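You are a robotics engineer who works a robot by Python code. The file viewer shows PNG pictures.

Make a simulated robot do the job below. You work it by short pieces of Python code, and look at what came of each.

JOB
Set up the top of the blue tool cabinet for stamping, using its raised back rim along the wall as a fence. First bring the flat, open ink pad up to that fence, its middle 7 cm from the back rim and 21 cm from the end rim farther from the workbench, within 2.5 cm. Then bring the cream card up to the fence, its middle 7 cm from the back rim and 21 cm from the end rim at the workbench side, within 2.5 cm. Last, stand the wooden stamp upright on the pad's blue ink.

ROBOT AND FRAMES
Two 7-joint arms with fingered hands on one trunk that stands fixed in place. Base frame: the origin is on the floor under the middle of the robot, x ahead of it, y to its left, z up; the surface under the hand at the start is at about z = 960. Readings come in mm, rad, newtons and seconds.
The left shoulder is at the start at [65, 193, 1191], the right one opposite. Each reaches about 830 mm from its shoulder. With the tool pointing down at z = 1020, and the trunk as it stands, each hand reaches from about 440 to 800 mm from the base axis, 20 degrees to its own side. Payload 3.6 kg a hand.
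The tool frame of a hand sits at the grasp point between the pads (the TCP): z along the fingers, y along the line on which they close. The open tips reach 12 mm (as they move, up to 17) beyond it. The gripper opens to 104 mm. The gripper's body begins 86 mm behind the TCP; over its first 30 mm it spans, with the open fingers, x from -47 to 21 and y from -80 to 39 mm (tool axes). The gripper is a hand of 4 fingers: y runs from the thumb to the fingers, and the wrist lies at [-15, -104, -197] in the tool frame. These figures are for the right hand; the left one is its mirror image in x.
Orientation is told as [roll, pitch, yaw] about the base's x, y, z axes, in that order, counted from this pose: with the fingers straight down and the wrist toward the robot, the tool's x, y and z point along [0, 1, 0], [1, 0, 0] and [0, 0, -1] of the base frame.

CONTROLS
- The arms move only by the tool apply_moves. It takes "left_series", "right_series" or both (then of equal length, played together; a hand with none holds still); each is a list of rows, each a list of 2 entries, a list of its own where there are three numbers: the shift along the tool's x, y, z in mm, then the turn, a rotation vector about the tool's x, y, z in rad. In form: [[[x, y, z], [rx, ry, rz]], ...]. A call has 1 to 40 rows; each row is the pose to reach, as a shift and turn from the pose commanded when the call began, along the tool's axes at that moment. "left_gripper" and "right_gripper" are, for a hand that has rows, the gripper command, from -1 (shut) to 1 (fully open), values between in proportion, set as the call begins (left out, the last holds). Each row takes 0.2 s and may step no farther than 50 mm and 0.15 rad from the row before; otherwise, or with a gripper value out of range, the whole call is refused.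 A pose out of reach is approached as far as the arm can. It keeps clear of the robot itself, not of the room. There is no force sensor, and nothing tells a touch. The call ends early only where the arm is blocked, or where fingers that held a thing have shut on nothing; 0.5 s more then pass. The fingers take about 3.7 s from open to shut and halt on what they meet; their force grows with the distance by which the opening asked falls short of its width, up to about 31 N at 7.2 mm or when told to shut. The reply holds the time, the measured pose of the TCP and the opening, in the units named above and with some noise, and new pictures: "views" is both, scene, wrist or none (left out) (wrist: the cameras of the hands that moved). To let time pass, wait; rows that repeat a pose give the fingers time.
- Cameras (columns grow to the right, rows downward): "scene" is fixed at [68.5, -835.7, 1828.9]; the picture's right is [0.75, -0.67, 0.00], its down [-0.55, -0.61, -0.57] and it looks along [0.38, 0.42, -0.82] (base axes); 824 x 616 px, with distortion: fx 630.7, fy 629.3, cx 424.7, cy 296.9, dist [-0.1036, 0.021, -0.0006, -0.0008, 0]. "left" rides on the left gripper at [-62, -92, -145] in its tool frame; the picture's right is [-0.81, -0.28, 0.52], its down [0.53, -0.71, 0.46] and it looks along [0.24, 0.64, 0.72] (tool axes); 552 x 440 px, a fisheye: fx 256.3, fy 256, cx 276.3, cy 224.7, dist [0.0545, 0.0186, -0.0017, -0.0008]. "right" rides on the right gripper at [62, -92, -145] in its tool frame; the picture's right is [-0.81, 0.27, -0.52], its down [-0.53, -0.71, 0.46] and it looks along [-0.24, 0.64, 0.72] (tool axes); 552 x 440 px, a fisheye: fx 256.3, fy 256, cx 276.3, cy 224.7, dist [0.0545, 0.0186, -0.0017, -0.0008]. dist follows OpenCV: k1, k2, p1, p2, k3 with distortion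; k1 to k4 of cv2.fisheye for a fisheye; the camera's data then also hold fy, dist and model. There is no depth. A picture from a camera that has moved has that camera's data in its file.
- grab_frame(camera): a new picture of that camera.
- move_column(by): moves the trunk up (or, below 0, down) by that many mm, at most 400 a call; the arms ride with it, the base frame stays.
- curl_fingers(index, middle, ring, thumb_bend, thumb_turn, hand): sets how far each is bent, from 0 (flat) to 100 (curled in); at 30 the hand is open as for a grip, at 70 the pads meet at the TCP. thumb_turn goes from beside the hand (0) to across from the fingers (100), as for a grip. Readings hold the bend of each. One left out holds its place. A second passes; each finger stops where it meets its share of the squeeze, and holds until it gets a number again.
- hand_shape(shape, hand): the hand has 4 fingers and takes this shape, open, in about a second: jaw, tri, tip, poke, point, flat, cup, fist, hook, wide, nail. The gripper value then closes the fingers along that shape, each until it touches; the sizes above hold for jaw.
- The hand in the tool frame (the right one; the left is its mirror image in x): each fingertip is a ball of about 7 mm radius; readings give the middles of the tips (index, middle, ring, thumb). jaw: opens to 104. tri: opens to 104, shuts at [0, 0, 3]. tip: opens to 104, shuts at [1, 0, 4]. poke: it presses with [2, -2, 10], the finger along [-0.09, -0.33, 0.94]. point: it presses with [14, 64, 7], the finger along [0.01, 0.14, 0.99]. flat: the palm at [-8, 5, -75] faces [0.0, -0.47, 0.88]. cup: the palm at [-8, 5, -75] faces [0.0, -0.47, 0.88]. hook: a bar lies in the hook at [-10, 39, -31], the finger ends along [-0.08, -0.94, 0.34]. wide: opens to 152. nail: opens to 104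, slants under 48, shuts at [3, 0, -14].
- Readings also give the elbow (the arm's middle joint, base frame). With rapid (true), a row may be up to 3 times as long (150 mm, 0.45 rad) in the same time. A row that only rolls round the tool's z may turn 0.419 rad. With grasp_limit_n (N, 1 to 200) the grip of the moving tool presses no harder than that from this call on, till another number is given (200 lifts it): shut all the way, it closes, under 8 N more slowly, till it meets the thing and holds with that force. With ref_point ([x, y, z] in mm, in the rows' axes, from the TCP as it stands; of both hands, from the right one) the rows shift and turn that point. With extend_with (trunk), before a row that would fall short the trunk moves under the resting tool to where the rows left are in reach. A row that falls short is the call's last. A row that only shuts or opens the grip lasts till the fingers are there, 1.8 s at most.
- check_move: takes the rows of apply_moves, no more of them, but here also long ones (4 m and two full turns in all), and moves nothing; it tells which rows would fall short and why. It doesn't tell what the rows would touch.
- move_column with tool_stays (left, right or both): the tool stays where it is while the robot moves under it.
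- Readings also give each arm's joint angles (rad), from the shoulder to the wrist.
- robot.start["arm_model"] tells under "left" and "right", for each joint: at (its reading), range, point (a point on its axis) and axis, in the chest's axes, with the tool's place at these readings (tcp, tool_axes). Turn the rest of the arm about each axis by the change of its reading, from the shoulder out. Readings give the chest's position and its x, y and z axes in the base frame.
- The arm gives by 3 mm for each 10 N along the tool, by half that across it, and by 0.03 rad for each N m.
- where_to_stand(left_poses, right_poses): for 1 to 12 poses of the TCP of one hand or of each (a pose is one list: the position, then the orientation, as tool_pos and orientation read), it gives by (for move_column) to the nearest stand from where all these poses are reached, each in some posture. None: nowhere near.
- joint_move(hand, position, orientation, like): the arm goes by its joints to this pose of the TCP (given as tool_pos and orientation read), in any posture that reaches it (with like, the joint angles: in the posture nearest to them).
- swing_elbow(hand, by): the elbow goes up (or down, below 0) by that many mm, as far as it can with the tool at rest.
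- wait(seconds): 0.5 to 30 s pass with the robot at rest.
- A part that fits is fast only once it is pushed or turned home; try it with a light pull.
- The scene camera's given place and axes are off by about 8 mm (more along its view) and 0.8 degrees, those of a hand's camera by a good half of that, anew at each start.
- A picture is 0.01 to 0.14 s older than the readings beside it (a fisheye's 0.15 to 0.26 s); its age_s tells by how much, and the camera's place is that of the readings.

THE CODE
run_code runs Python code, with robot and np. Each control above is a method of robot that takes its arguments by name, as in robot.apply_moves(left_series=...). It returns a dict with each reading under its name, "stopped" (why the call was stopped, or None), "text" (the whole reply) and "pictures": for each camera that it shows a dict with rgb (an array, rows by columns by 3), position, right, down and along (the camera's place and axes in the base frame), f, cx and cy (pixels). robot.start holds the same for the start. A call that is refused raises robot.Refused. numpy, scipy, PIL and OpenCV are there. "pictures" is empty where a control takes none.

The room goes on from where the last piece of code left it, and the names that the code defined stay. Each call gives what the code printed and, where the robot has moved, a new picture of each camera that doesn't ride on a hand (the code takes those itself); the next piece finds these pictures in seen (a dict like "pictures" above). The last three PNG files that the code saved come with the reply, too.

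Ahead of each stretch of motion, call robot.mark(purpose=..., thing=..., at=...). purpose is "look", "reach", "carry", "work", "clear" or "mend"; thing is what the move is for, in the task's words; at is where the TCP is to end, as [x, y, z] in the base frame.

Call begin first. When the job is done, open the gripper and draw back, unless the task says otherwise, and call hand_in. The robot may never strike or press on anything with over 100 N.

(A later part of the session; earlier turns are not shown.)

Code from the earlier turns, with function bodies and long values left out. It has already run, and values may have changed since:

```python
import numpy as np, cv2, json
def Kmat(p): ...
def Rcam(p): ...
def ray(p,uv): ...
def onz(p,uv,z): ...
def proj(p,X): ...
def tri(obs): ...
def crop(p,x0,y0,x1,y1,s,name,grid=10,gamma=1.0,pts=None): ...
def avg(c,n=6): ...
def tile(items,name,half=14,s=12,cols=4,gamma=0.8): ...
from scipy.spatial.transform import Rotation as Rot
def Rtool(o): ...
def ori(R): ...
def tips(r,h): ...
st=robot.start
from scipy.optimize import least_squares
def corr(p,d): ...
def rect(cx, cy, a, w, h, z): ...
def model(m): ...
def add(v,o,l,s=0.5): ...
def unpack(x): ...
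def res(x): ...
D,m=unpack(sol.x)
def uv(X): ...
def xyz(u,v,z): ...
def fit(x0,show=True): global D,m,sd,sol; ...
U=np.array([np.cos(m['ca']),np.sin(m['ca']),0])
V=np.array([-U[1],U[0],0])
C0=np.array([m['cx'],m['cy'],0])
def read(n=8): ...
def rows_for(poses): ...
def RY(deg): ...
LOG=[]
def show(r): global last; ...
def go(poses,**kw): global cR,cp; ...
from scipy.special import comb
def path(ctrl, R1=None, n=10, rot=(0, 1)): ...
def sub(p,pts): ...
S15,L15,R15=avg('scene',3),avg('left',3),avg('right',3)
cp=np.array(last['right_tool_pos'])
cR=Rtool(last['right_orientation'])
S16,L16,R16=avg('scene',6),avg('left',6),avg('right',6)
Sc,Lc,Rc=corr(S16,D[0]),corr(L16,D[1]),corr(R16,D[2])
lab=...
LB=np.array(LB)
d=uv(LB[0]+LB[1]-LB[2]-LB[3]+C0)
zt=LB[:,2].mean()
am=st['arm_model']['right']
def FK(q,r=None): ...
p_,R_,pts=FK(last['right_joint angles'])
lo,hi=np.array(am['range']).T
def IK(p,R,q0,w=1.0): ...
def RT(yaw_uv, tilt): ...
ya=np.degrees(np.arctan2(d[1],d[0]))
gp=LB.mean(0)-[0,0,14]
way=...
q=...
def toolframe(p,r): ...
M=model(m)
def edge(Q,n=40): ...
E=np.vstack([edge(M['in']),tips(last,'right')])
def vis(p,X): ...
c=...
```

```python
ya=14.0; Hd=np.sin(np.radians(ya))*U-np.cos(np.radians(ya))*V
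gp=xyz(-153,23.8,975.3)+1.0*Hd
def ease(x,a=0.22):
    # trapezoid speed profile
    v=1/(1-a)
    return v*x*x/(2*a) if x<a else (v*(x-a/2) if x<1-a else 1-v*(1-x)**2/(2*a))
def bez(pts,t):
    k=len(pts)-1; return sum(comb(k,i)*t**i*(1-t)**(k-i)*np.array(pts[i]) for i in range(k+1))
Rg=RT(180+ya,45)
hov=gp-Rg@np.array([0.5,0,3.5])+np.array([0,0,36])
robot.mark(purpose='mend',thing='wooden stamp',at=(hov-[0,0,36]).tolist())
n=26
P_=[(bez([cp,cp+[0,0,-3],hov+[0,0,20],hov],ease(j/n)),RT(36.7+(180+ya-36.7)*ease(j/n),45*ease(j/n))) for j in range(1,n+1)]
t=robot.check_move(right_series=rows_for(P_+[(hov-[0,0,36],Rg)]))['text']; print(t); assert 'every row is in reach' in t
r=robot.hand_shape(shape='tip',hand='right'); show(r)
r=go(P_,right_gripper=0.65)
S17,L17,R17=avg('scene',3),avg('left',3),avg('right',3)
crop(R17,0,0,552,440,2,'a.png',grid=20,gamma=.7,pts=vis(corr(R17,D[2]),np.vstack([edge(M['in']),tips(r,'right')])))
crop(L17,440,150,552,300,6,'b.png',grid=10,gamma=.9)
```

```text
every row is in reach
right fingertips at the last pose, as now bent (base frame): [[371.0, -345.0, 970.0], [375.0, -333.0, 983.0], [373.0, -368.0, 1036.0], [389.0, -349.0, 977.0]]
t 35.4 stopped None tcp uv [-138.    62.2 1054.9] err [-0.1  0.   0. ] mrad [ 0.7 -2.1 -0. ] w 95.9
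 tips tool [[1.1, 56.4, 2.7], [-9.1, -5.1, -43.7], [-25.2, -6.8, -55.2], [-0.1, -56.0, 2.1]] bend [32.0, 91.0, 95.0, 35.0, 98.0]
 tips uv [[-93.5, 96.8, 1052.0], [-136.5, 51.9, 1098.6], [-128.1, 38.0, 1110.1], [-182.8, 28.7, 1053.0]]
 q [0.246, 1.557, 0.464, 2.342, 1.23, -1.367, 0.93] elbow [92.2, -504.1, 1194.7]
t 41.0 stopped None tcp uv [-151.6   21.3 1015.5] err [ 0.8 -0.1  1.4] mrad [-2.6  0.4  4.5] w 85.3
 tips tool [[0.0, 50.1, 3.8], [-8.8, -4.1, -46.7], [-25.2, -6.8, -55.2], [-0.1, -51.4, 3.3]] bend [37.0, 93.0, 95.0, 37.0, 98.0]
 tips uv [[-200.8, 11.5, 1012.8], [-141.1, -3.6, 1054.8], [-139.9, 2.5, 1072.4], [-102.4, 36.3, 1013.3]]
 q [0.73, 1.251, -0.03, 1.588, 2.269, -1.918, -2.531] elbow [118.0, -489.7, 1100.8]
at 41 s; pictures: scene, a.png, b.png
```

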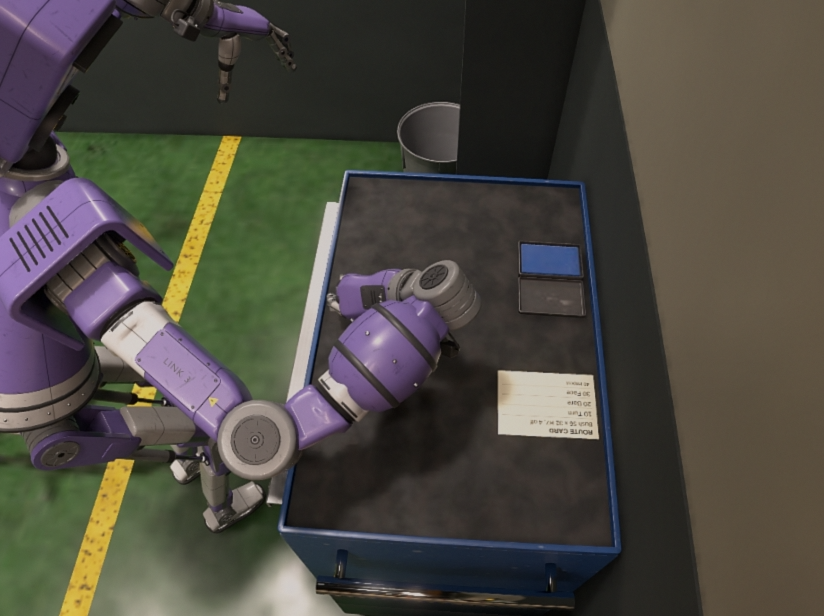

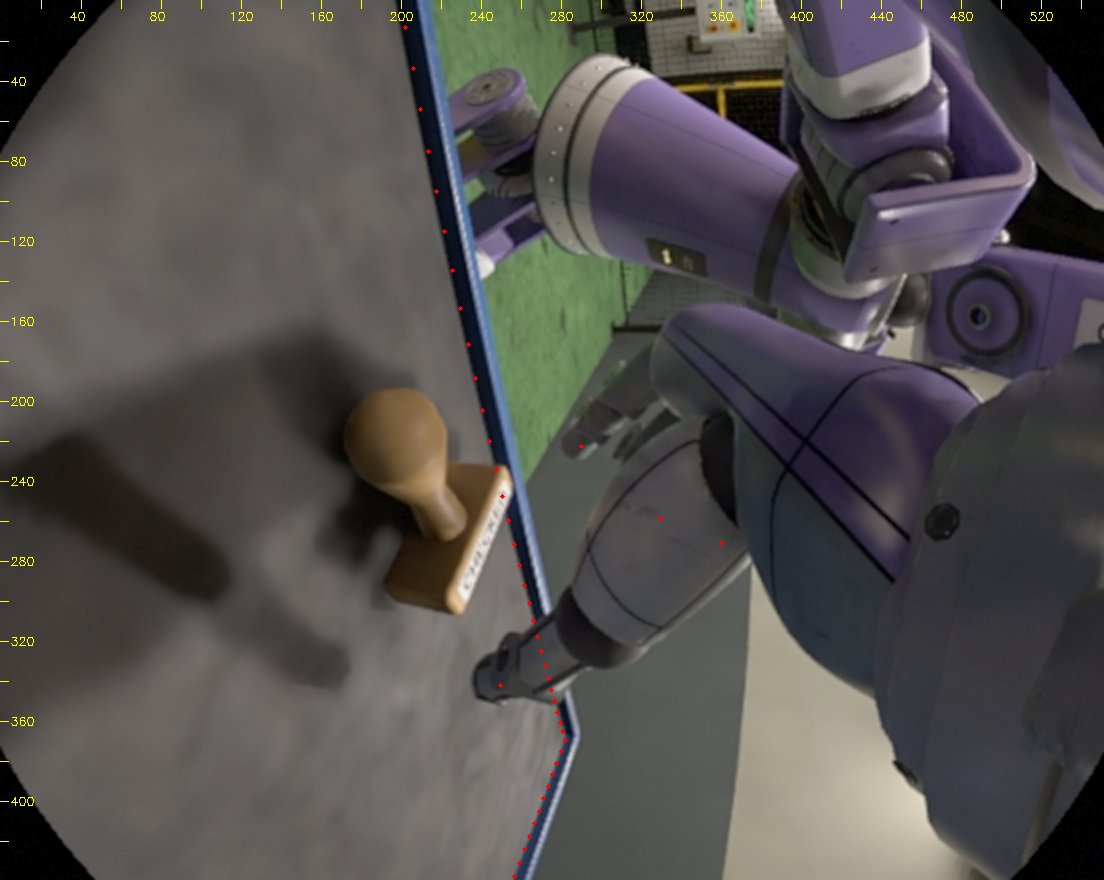

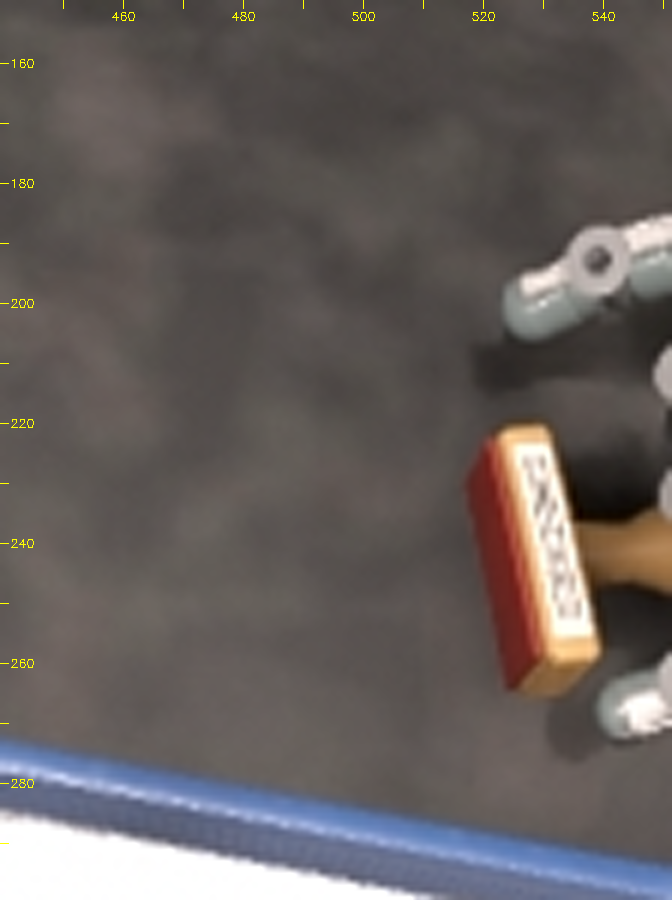

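```python
Ld=np.cos(np.radians(ya))*U+np.sin(np.radians(ya))*V; Z=np.array([0,0,1.])
bc=xyz(-153,23.8,975.3)
def box(c,Ld,Nd,Hd): return np.array([c+a*31*Ld+b*15*Nd+h*7*Hd for a in(-1,1) for b in(-1,1) for h in(-1,1)]+[c+52*Hd])
B=box(bc,Ld,Z,Hd); tp=tips(last,'right')[[0,3]]
crop(R17,160,180,310,360,6,'a.png',grid=10,gamma=.6,pts=proj(corr(R17,D[2]),np.vstack([B,tp])))
crop(L17,495,180,552,290,9,'b.png',grid=5,gamma=.9,pts=proj(corr(L17,D[1]),np.vstack([B,tp])))
```

```text
at 41 s; pictures: a.png, b.png
```

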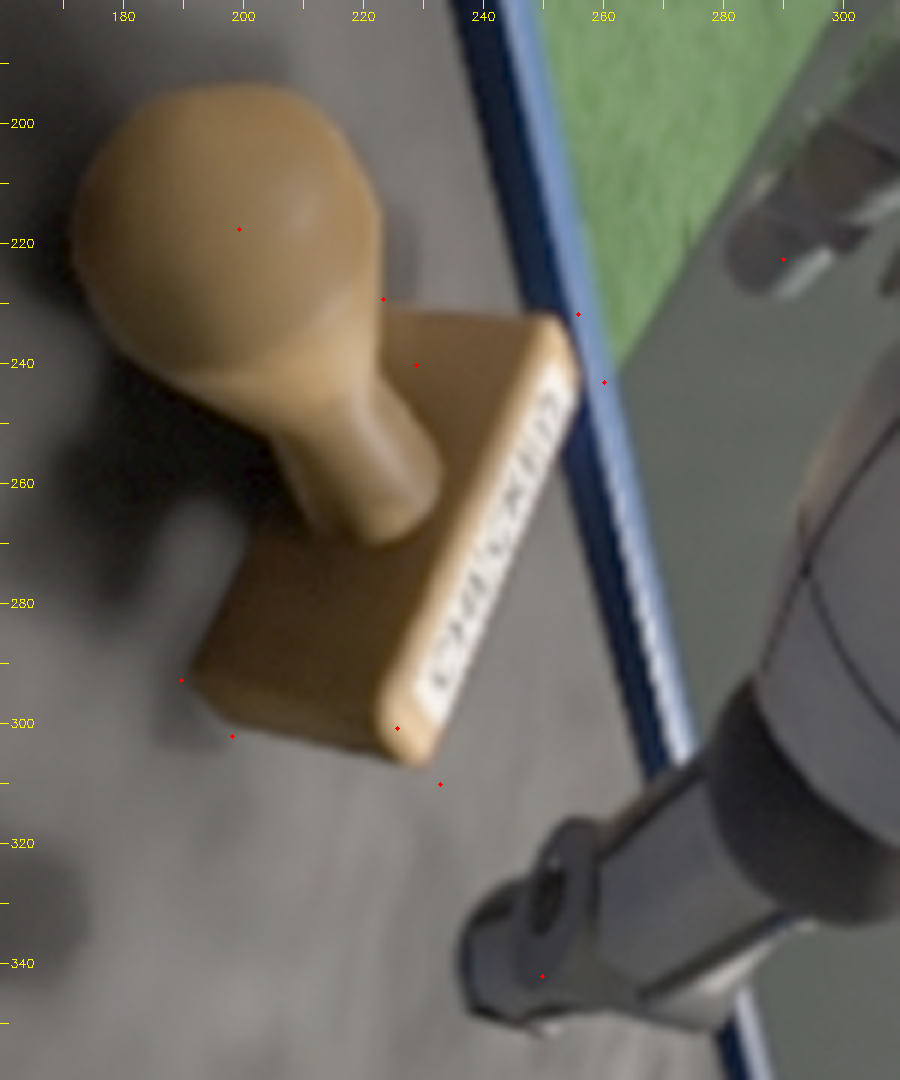

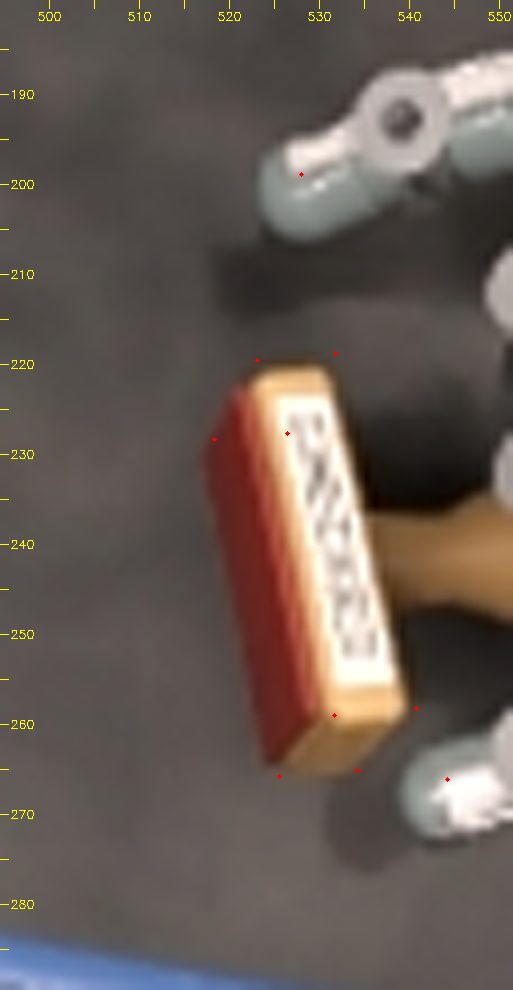

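```python
p=cp+np.array([0,0,-37.5])-0.8*U
robot.mark(purpose='mend',thing='wooden stamp',at=p.tolist())
r=go(path([p],n=5),right_gripper=0.47)
L18,R18=avg('left',3),avg('right',3); tp=tips(last,'right')[[0,3]]
print('tips in block frame',(tp-bc)@np.array([Ld,Z,Hd]).T)
crop(R18,180,150,330,360,5,'a.png',grid=10,gamma=.6,pts=proj(corr(R18,D[2]),np.vstack([B,tp])))
crop(L18,495,190,552,300,9,'b.png',grid=5,gamma=.9,pts=proj(corr(L18,D[1]),np.vstack([B,tp])))
```

```text
t 42.4 stopped None tcp uv [-152.7   20.9  977.6] err [ 0.4 -0.2  1. ] mrad [-2.7 -1.9  4.5] w 81.3
 tips tool [[0.1, 44.9, 5.7], [-8.8, -4.1, -46.7], [-25.2, -6.8, -55.2], [0.3, -45.4, 3.9]] bend [40.0, 93.0, 95.0, 39.0, 99.0]
 tips uv [[-197.2, 13.7, 973.4], [-142.2, -4.0, 1016.9], [-141.0, 2.1, 1034.5], [-109.3, 34.6, 974.8]]
 q [0.661, 1.227, -0.047, 1.573, 2.218, -1.876, -2.615] elbow [116.0, -487.7, 1091.5]
tips in block frame [[-45.3  -1.9  -0.9]
 [ 45.   -0.5   0.1]]
at 42 s; pictures: scene, a.png, b.png
```

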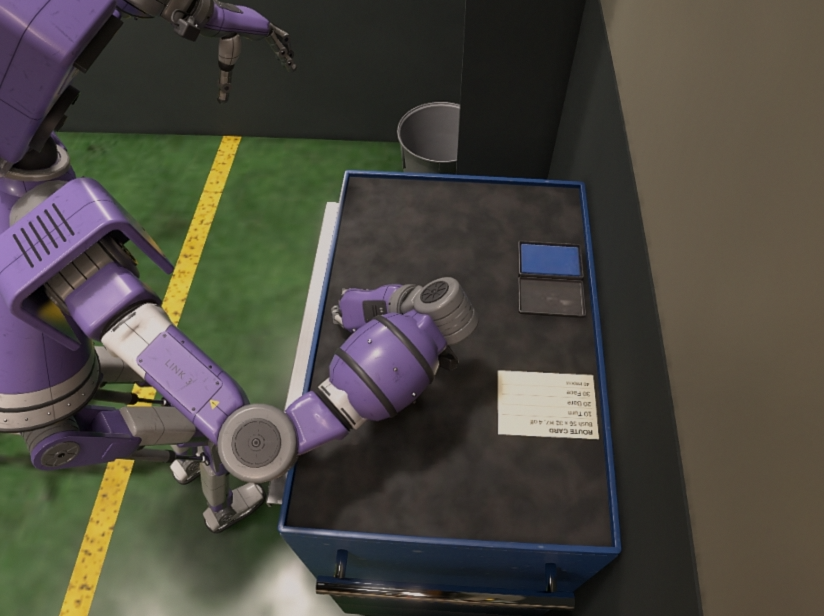

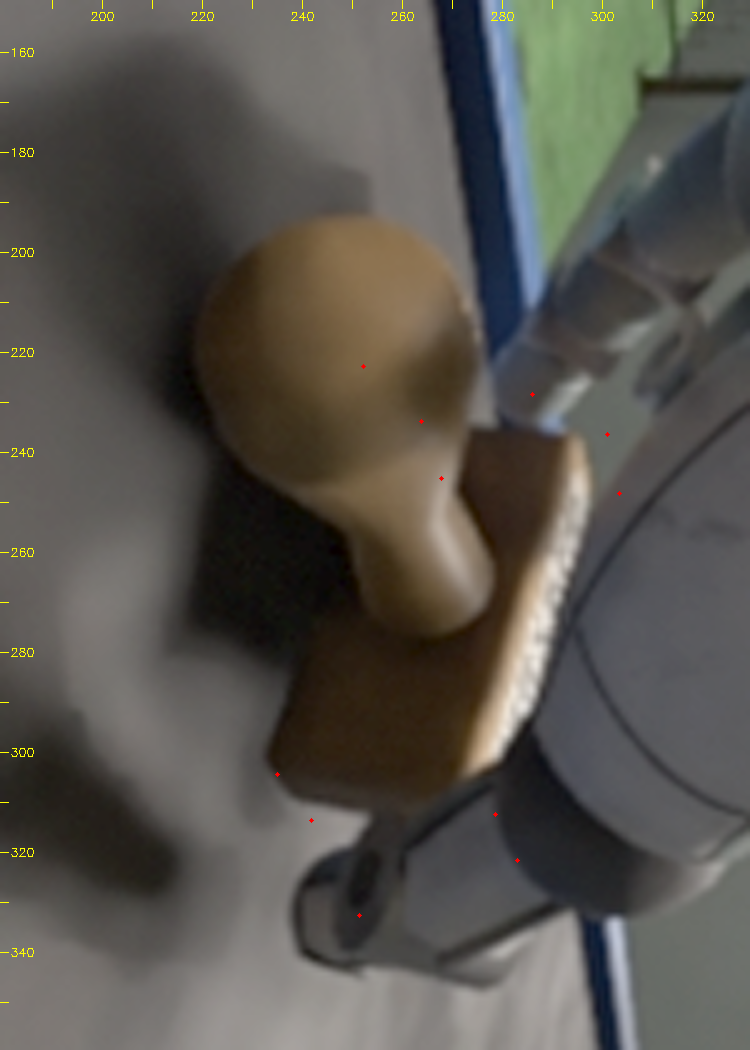

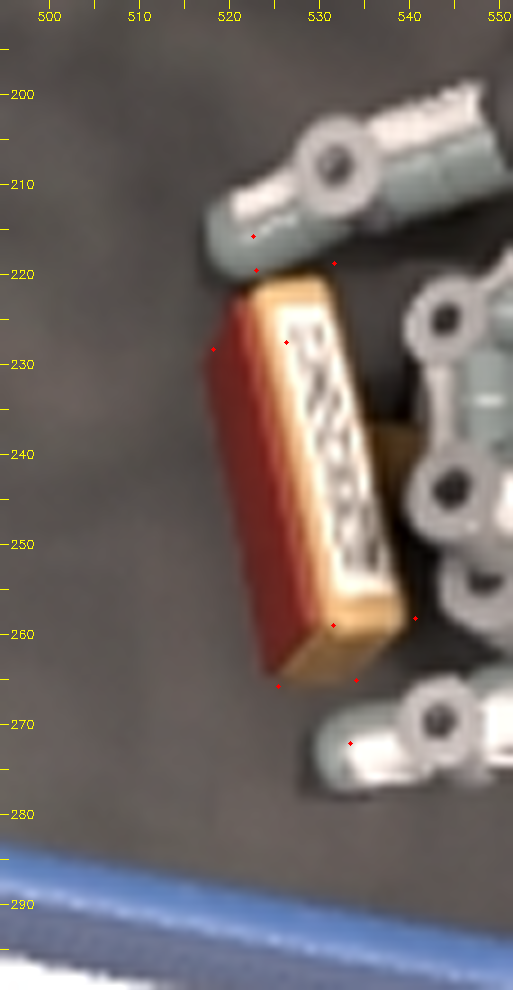

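```python
p=cp+1.2*Hd
robot.mark(purpose='mend',thing='wooden stamp',at=p.tolist())
r=go([(p,cR)]*6,right_gripper=-1,grasp_limit_n=12)
L19,R19=avg('left',3),avg('right',3); tp=tips(last,'right')[[0,3]]
print('tips in block frame',(tp-bc)@np.array([Ld,Z,Hd]).T)
crop(R19,180,150,330,360,5,'a.png',grid=10,gamma=.6,pts=proj(corr(R19,D[2]),np.vstack([B,tp])))
crop(L19,495,190,552,300,9,'b.png',grid=5,gamma=.9,pts=proj(corr(L19,D[1]),np.vstack([B,tp])))
```

```text
t 44.0 stopped None tcp uv [-153.5   19.6  977.6] err [-0.5  0.5  1. ] mrad [-2.7 -1.9  4.5] w 64.8
 tips tool [[0.8, 37.0, 3.8], [-8.8, -4.1, -46.7], [-25.2, -6.8, -55.2], [0.0, -39.1, 3.7]] bend [46.0, 93.0, 95.0, 44.0, 100.0]
 tips uv [[-189.8, 12.5, 974.2], [-143.0, -5.4, 1016.9], [-141.8, 0.7, 1034.5], [-116.2, 31.8, 975.1]]
 q [0.653, 1.23, -0.04, 1.573, 2.22, -1.876, -2.616] elbow [115.4, -486.1, 1092.8]
tips in block frame [[-38.5  -1.1   2.1]
 [ 37.6  -0.2   1.2]]
at 44 s; pictures: scene, a.png, b.png
```

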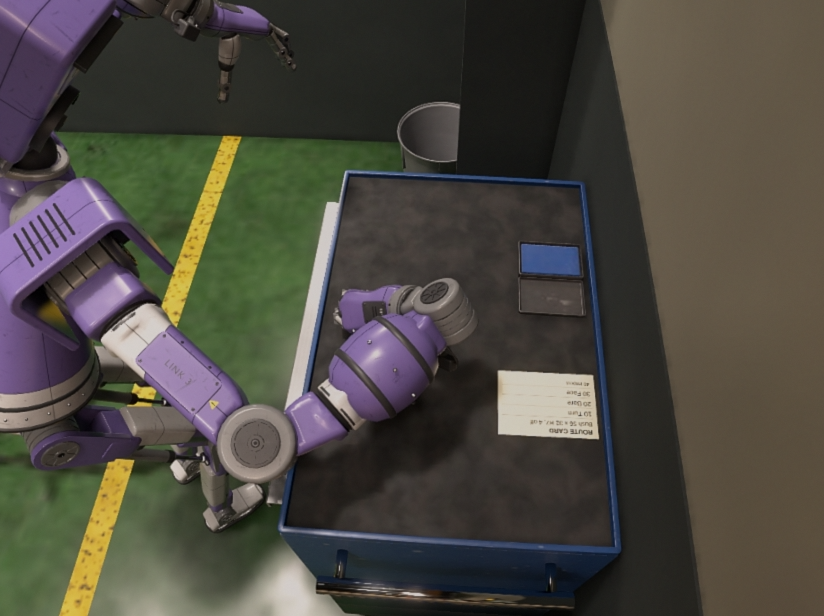

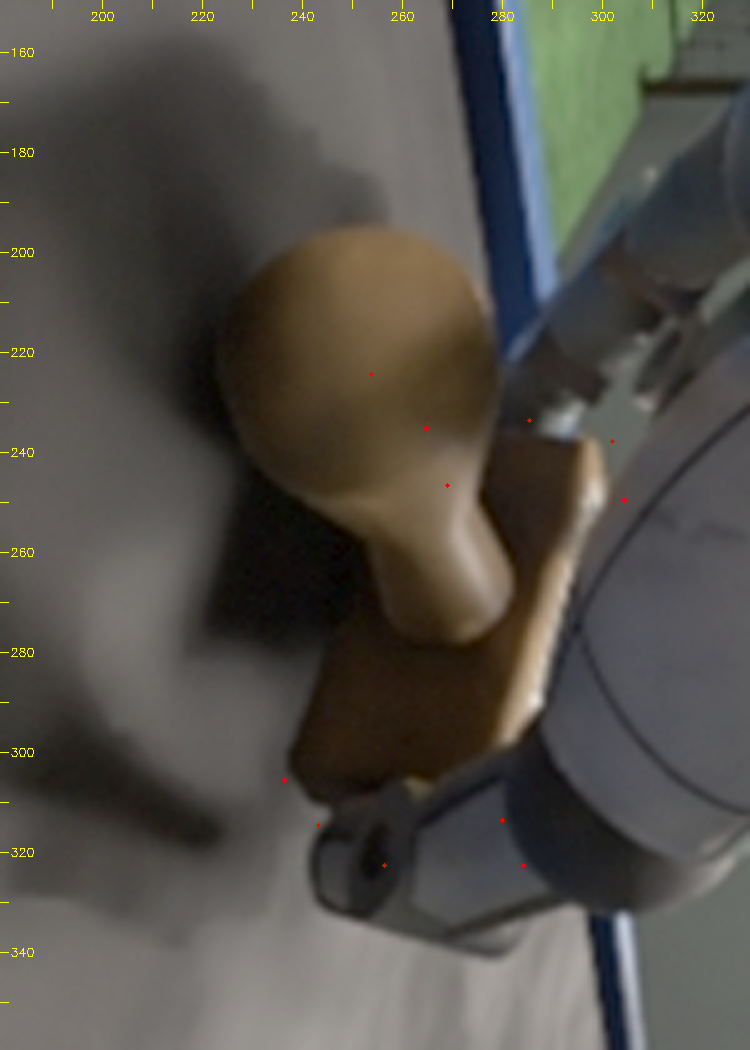

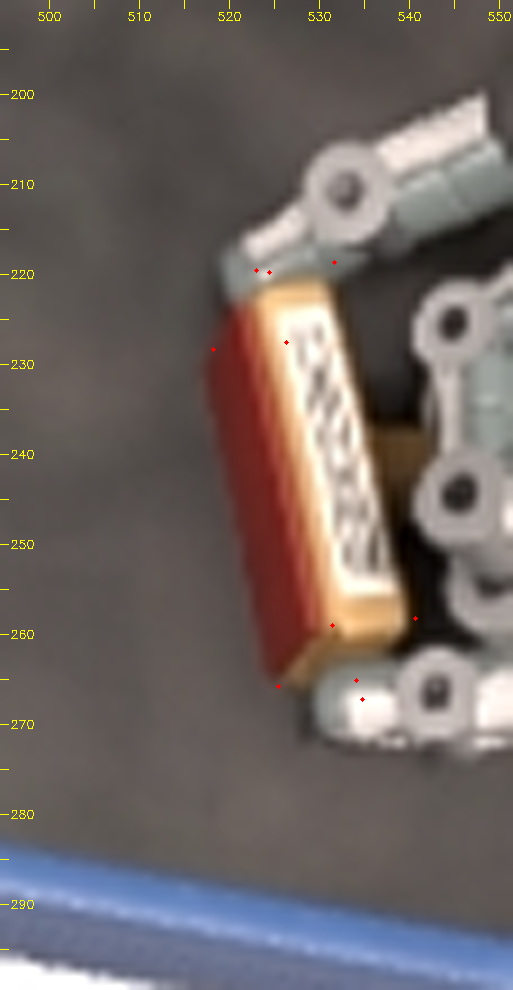

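```python
robot.mark(purpose='carry',thing='wooden stamp',at=xyz(153,139,987).tolist())
r=go([(cp+[0,0,z],cR) for z in (0.5,3,9,16,20)])
L20,R20=avg('left',3),avg('right',3); tp=tips(last,'right')[[0,3]]
sh=np.array(r['right_tool_pos'])-np.array(LOG[-2][2]['right_tool_pos'])
crop(R20,180,150,330,360,5,'a.png',grid=10,gamma=.6,pts=proj(corr(R20,D[2]),np.vstack([B+sh,tp])))
crop(L20,495,190,552,300,9,'b.png',grid=5,gamma=.9,pts=proj(corr(L20,D[1]),np.vstack([B+sh,tp])))
```

```text
t 45.4 stopped None tcp uv [-153.    19.9  996.7] err [0.1 0.4 0.1] mrad [-4.5 -0.8  2.5] w 56.2
 tips tool [[0.1, 34.6, 3.5], [-8.5, -3.0, -59.2], [-25.3, -5.1, -66.8], [-0.5, -36.8, 3.9]] bend [48.0, 100.0, 100.0, 48.0, 100.0]
 tips uv [[-187.1, 13.8, 994.0], [-141.5, -14.0, 1044.7], [-141.1, -7.1, 1061.9], [-118.0, 31.9, 994.4]]
 q [0.675, 1.251, -0.024, 1.587, 2.253, -1.894, -2.576] elbow [115.3, -489.4, 1099.3]
at 45 s; pictures: scene, a.png, b.png
```

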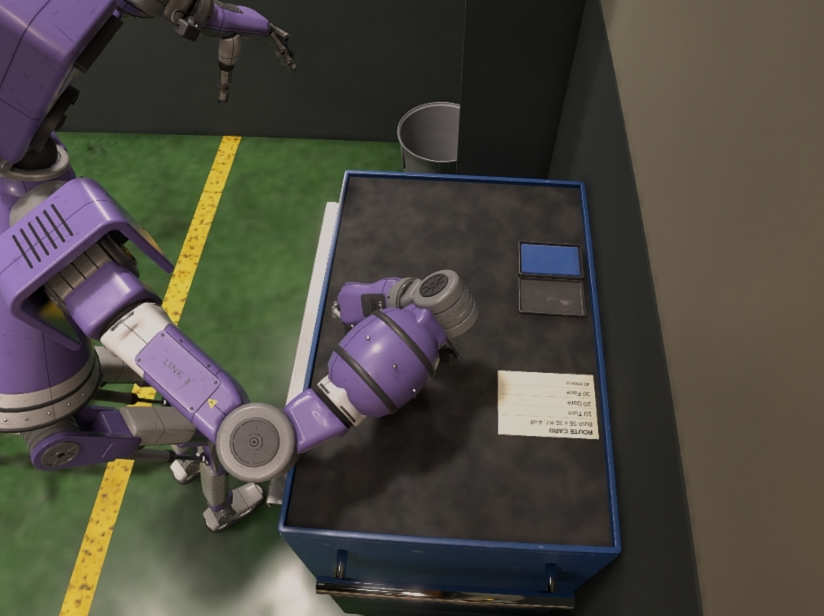

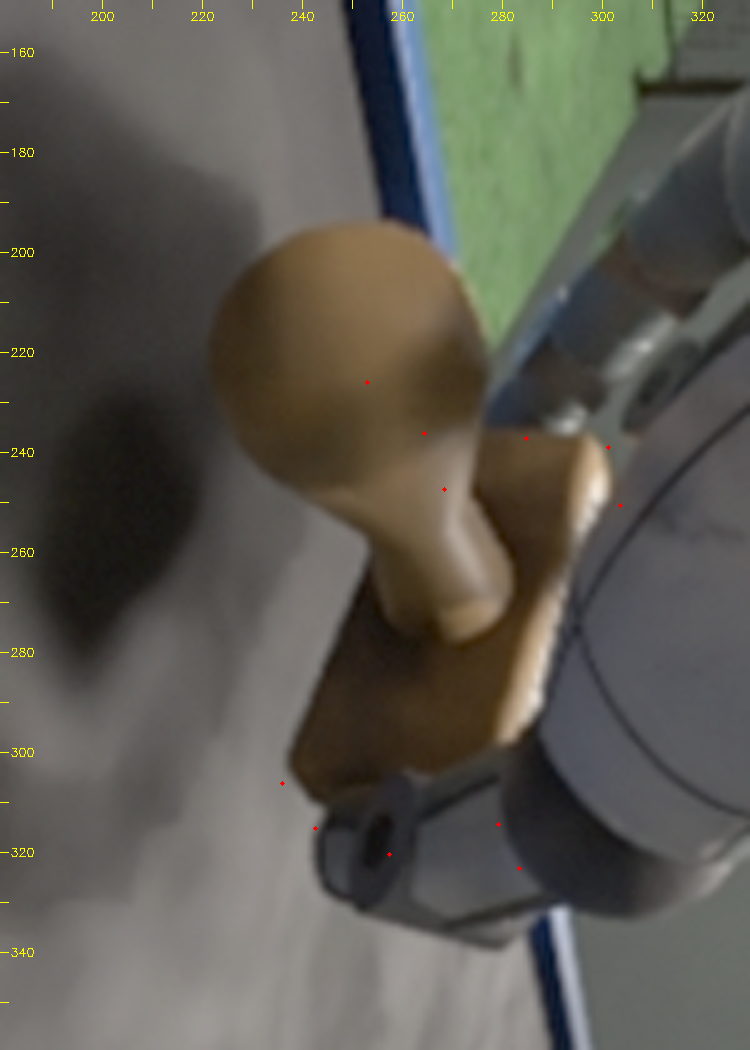

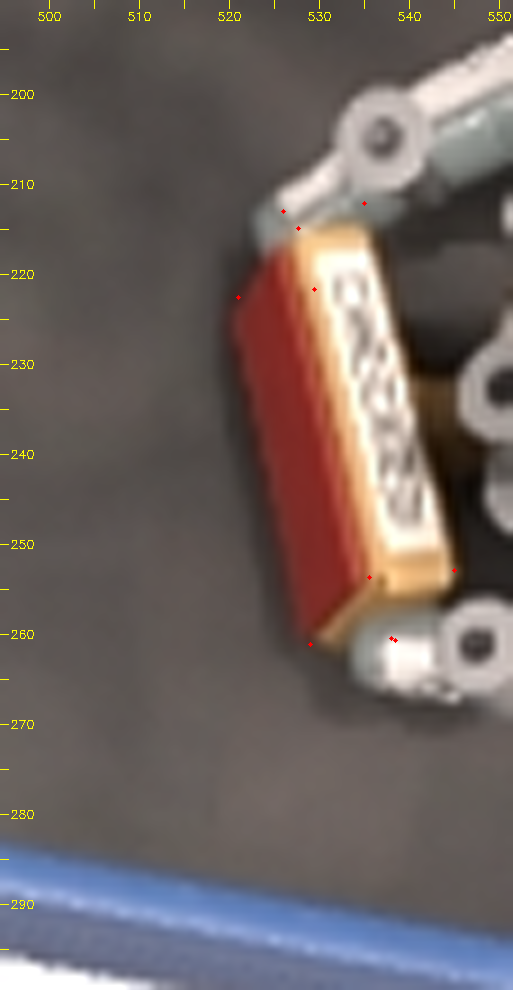

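```python
Rpl=RT(4,-46)
bt=np.array([-0.8,-0.8,4.2])
ink=xyz(152.8,141.3,973.2)
hov=ink+[0,0,10+24]-Rpl@bt
n=30
P_=[(bez([cp,cp+[0,0,35]+20*U,hov+[0,0,30]-40*U,hov],ease(j/n)),RT(194+(4-194)*ease(j/n),45-91*ease(j/n))) for j in range(1,n+1)]
steps=[Rot.from_matrix(a[1].T@b[1]).magnitude() for a,b in zip([(cp,cR)]+P_[:-1],P_)]
while max(steps)>0.148:
    n+=1
    P_=[(bez([cp,cp+[0,0,35]+20*U,hov+[0,0,30]-40*U,hov],ease(j/n)),RT(194+(4-194)*ease(j/n),45-91*ease(j/n))) for j in range(1,n+1)]
    steps=[Rot.from_matrix(a[1].T@b[1]).magnitude() for a,b in zip([(cp,cR)]+P_[:-1],P_)]
print(n)
t=robot.check_move(right_series=rows_for(P_+[(hov-[0,0,25],Rpl)]))['text']; print(t); assert 'every row is in reach' in t
robot.mark(purpose='carry',thing='wooden stamp',at=(hov-[0,0,24]).tolist())
r=go(P_)
S21,L21,R21=avg('scene',3),avg('left',3),avg('right',3); tp=tips(last,'right')[[0,3]]
Rm=Rtool(r['right_orientation']); c=np.array(r['right_tool_pos'])+Rm@bt
Lh=Rm[:,1]; Hh=Rm@np.array([1,0,-1])/2**.5; Nh=np.cross(Lh,Hh)
B2=box(c,Lh,Nh,Hh); IK_=rect(ink[0],ink[1],m['ca'],100,63,972.5)
print(uv(c),Hh*100)
crop(R21,180,150,380,400,4,'a.png',grid=10,gamma=.7,pts=proj(corr(R21,D[2]),np.vstack([B2,tp,IK_])))
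crop(L21,430,40,530,140,9,'b.png',grid=5,gamma=.9,pts=proj(corr(L21,D[1]),np.vstack([B2,tp,IK_])))
crop(S21,490,200,610,320,7,'c.png',grid=10,gamma=.7)
```

```text
32
right hand would fall short: row 28 (row 28: the arm is stretched; short by 6.0 mm and 5.62 rad; another posture of the arm reaches the last pose; with extend_with the robot looks for a place from which the rows are in reach)
right fingertips at the last pose, as now bent (base frame): [[706.0, -498.0, 984.0], [644.0, -513.0, 1021.0], [632.0, -523.0, 1015.0], [652.0, -452.0, 985.0]]
Traceback (most recent call last):
  File "code41", line 14, in <module>
    t=robot.check_move(right_series=rows_for(P_+[(hov-[0,0,25],Rpl)]))['text']; print(t); assert 'every row is in reach' in t
                                                                                                 ^^^^^^^^^^^^^^^^^^^^^^^^^^^^
AssertionError
at 45 s; pictures: scene
```

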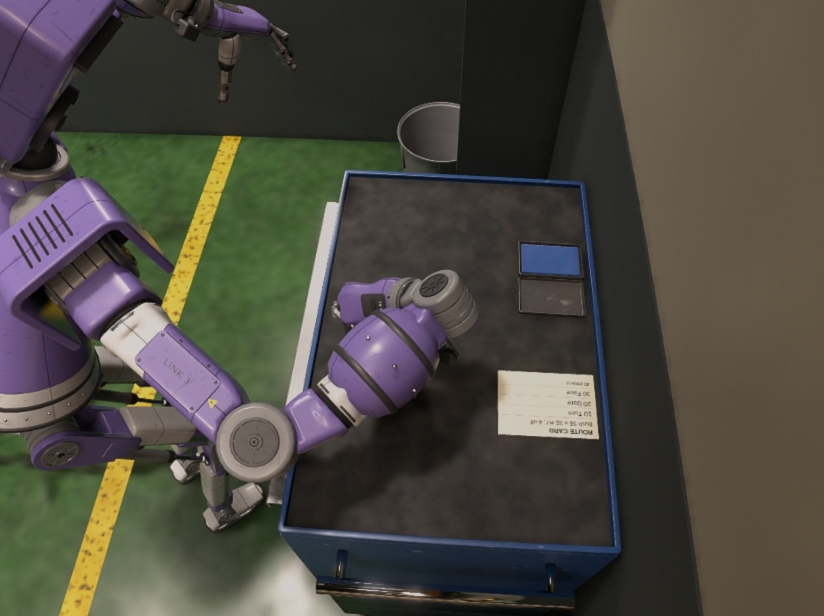

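```python
def rows_for(poses):
    out=[]; prev=np.zeros(3)
    for p,R in poses:
        w=Rot.from_matrix(cR.T@R).as_rotvec(); a=np.linalg.norm(w)
        if a>1e-6:
            w2=w*(a-2*np.pi)/a
            if np.linalg.norm(w2-prev)<np.linalg.norm(w-prev): w=w2
        prev=w; out.append([(cR.T@(p-cp)).tolist(),w.tolist()])
    return out
n=31
while True:
    n+=1
    P_=[(bez([cp,cp+[0,0,35]+20*U,hov+[0,0,30]-40*U,hov],ease(j/n)),RT(194+(4-194)*ease(j/n),45-91*ease(j/n))) for j in range(1,n+1)]
    W=np.array([[0,0,0]]+[r_[1] for r_ in rows_for(P_)]); stp=np.linalg.norm(np.diff(W,axis=0),axis=1).max()
    if stp<0.149 or n>=40: break
print(n,stp)
t=robot.check_move(right_series=rows_for(P_))['text']; print(t); assert 'every row is in reach' in t and stp<0.149
robot.mark(purpose='carry',thing='wooden stamp',at=(hov-[0,0,24]).tolist())
r=go(P_)
def look_place():
    global S21,L21,R21,B2,IK_
    r=last
    S21,L21,R21=avg('scene',3),avg('left',3),avg('right',3); tp=tips(last,'right')[[0,3]]
    Rm=Rtool(r['right_orientation']); c=np.array(r['right_tool_pos'])+Rm@bt
    Lh=Rm[:,1]; Hh=Rm@np.array([1,0,-1])/2**.5; Nh=np.cross(Lh,Hh)
    B2=box(c,Lh,Nh,Hh); IK_=rect(ink[0],ink[1],m['ca'],100,63,972.5)
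    print(uv(c),Hh*100)
    crop(R21,180,150,380,400,4,'a.png',grid=10,gamma=.7,pts=proj(corr(R21,D[2]),np.vstack([B2,tp,IK_])))
    crop(L21,430,40,530,140,9,'b.png',grid=5,gamma=.9,pts=proj(corr(L21,D[1]),np.vstack([B2,tp,IK_])))
    crop(S21,490,200,610,320,7,'c.png',grid=10,gamma=.7,pts=proj(corr(S21,D[0]),B2))
look_place()
```

```text
39 0.146658613679735
every row is in reach
right fingertips at the last pose, as now bent (base frame): [[706.0, -498.0, 1009.0], [644.0, -513.0, 1046.0], [632.0, -523.0, 1040.0], [652.0, -452.0, 1010.0]]
t 53.6 stopped None tcp uv [ 154.3  138.6 1011.9] err [ 0.1 -0.6  1.2] mrad [-2.8  1.1  0.6] w 56.1
 tips tool [[0.1, 34.6, 3.5], [-8.5, -3.0, -59.2], [-25.3, -5.1, -66.8], [-0.5, -36.8, 3.9]] bend [48.0, 100.0, 100.0, 48.0, 100.0]
 tips uv [[188.6, 143.6, 1009.6], [154.7, 90.1, 1047.0], [153.8, 72.8, 1040.3], [117.4, 138.4, 1008.8]]
 q [-0.815, 2.065, 0.829, 1.045, 2.503, -0.311, 0.4] elbow [229.7, -455.0, 1220.8]
[ 153.3  141.  1008.4] [ -1.  -1. 100.]
at 54 s; pictures: scene, a.png, b.png, c.png
```

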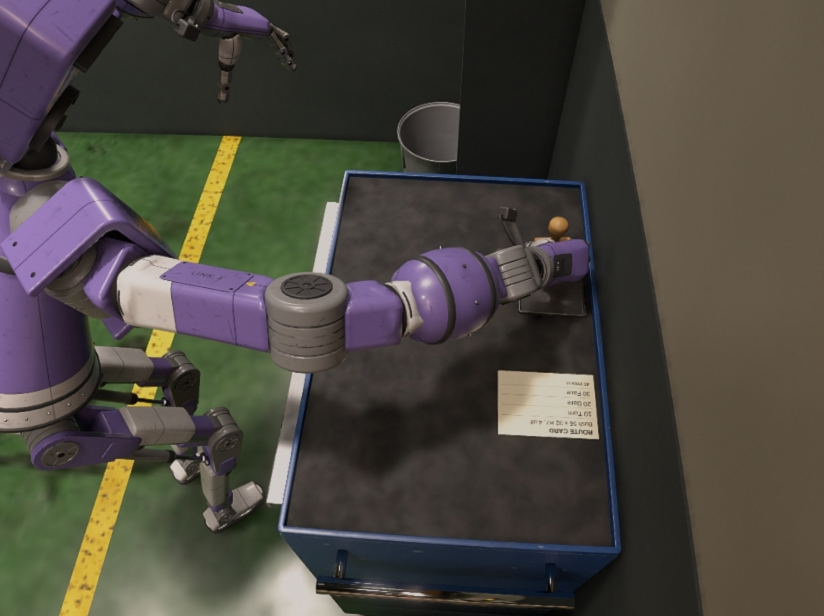

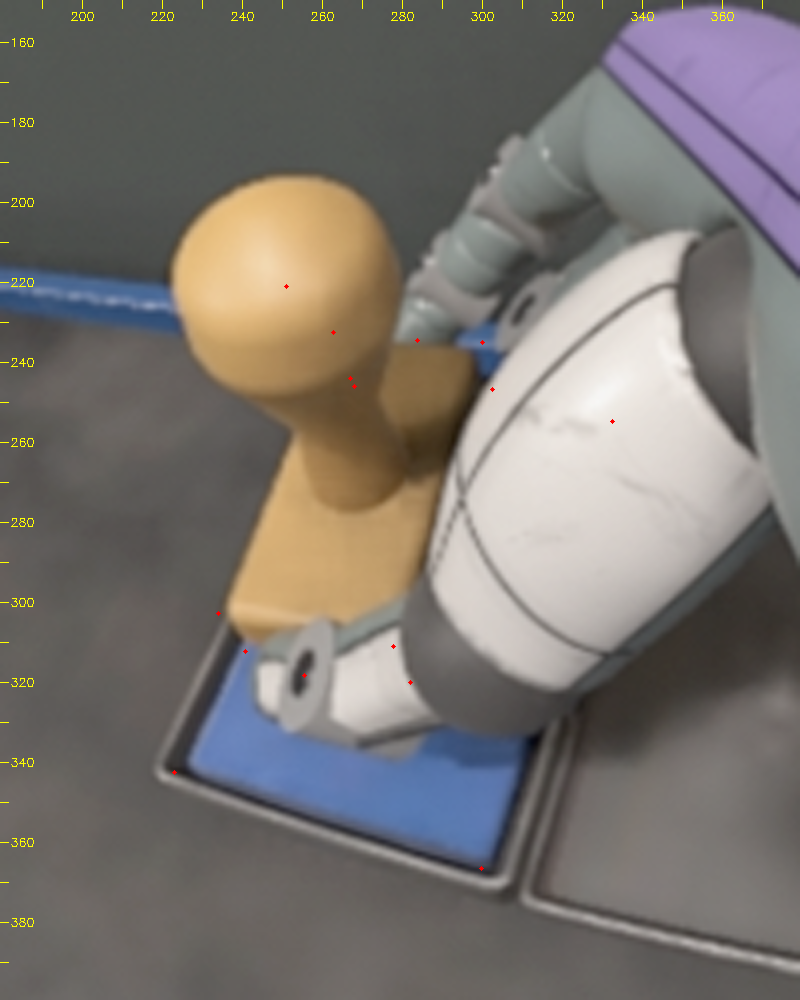

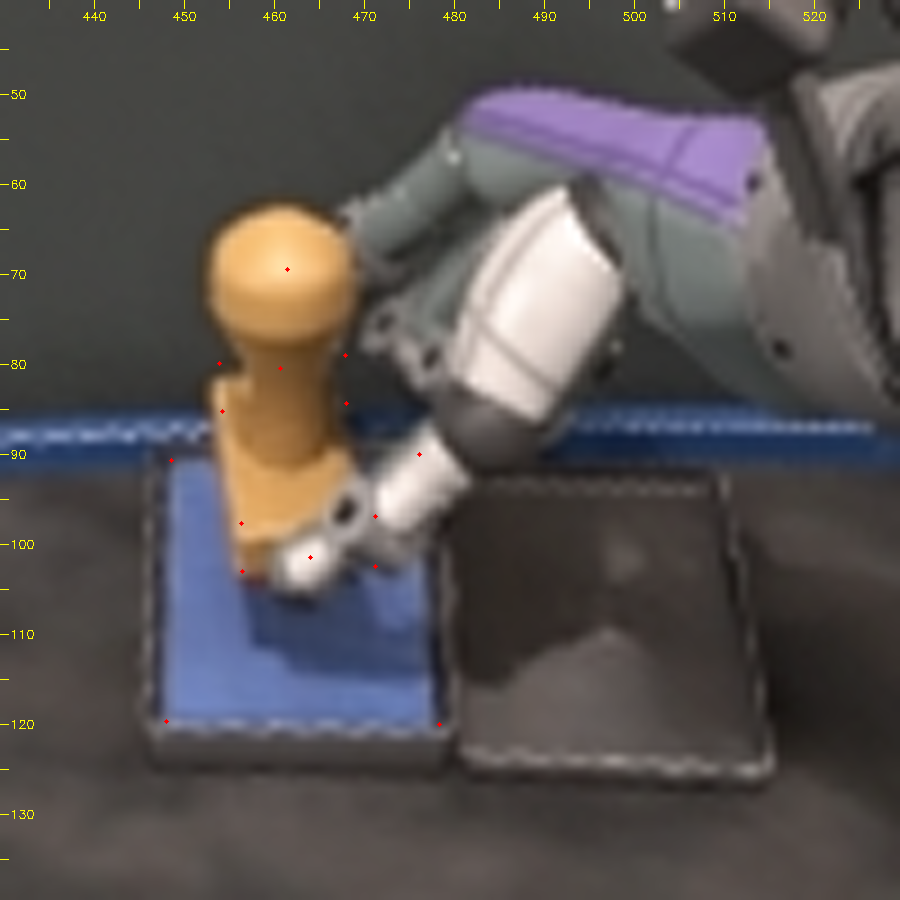

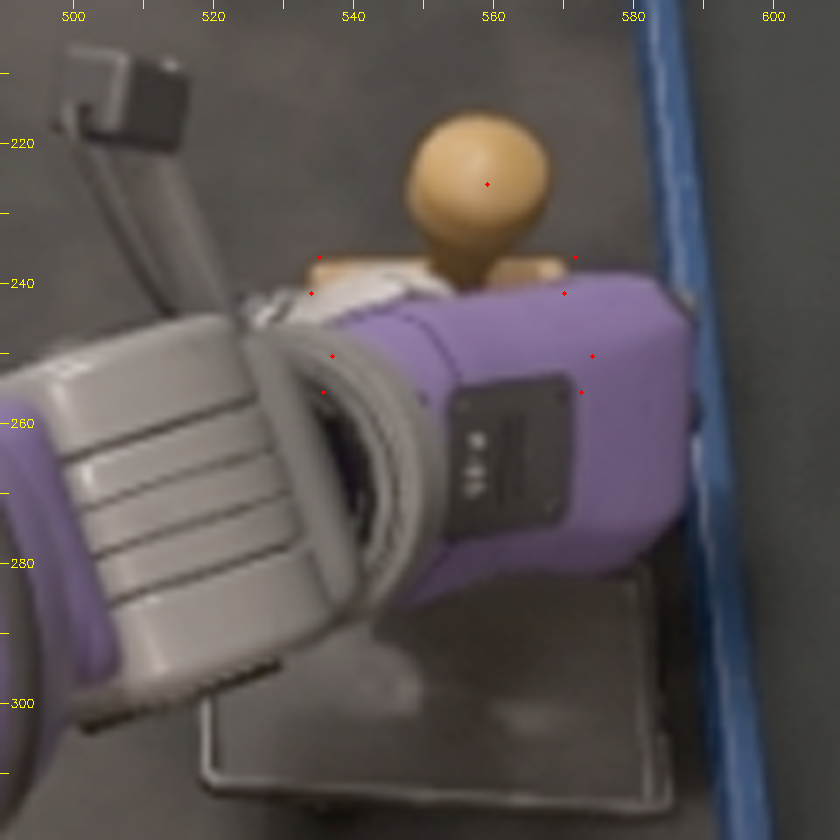

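```python
p=cp+np.array([0,0,-26.0])
robot.mark(purpose='carry',thing='wooden stamp',at=p.tolist())
r=go(path([p],n=6)); print(r['chest position'],LOG[-2][2]['chest position'])
look_place()
```

```text
t 55.1 stopped None tcp uv [154.2 139.9 986. ] err [1.  0.4 1.3] mrad [-1.4  1.2  4.6] w 56.1
 tips tool [[0.1, 34.6, 3.5], [-8.5, -3.0, -59.2], [-25.3, -5.1, -66.8], [0.8, -37.2, 3.7]] bend [49.0, 100.0, 100.0, 48.0, 100.0]
 tips uv [[188.5, 145.1, 983.6], [154.8, 91.4, 1021.1], [154.0, 74.2, 1014.3], [116.9, 140.3, 984.0]]
 q [-0.925, 2.065, 0.915, 1.019, 2.543, -0.288, 0.328] elbow [233.8, -455.3, 1203.0]
[47.4, 0.5, 1200.5] [47.6, 0.3, 1200.5]
[153.2 142.3 982.5] [ -1.   -1.2 100. ]
at 55 s; pictures: scene, a.png, b.png, c.png
```

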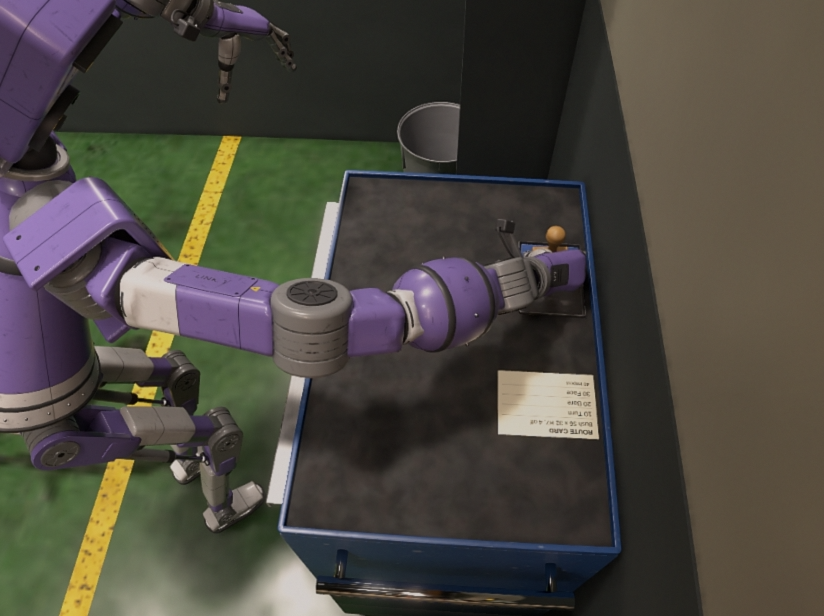

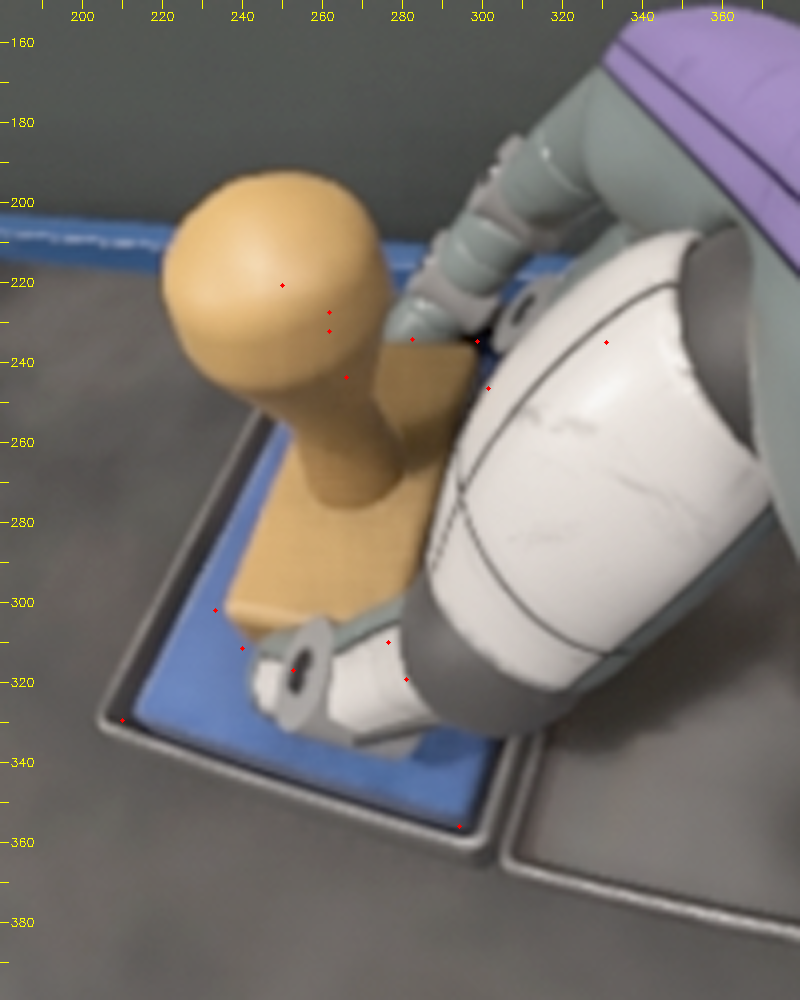

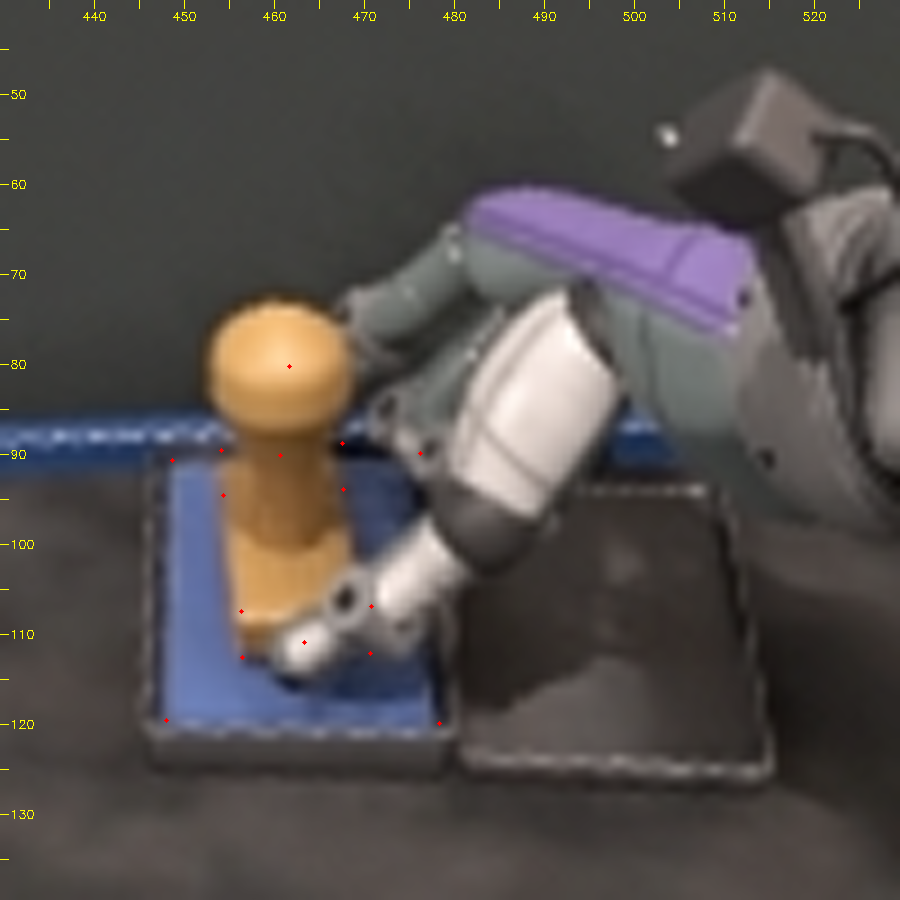

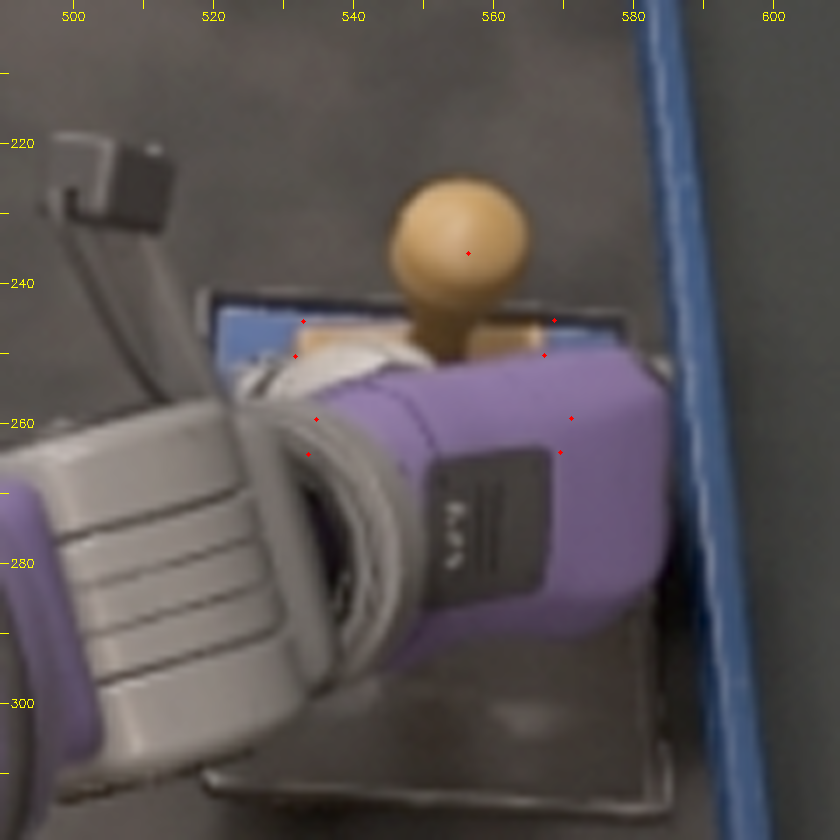

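```python
robot.mark(purpose='clear',thing='wooden stamp',at=xyz(40,40,1120).tolist())
r=go([(cp+[0,0,z],cR) for z in (0,0,0.5,1.5,2.5,3)],right_gripper=0.55)
look_place()
```

```text
t 57.6 stopped None tcp uv [152.5 139.8 989.6] err [-0.3  1.5  1.9] mrad [-1.4  1.2  4.6] w 77.4
 tips tool [[0.5, 37.1, 5.6], [-9.0, -3.8, -50.7], [-25.2, -6.6, -57.3], [0.1, -37.7, 3.9]] bend [45.0, 95.0, 97.0, 40.0, 99.0]
 tips uv [[189.2, 146.9, 986.1], [151.9, 97.0, 1018.4], [150.3, 80.8, 1011.4], [114.7, 139.8, 987.0]]
 q [-0.913, 2.065, 0.906, 1.023, 2.538, -0.29, 0.337] elbow [233.2, -456.9, 1206.2]
[151.5 142.2 986.1] [ -1.   -1.2 100. ]
at 58 s; pictures: scene, a.png, b.png, c.png
```

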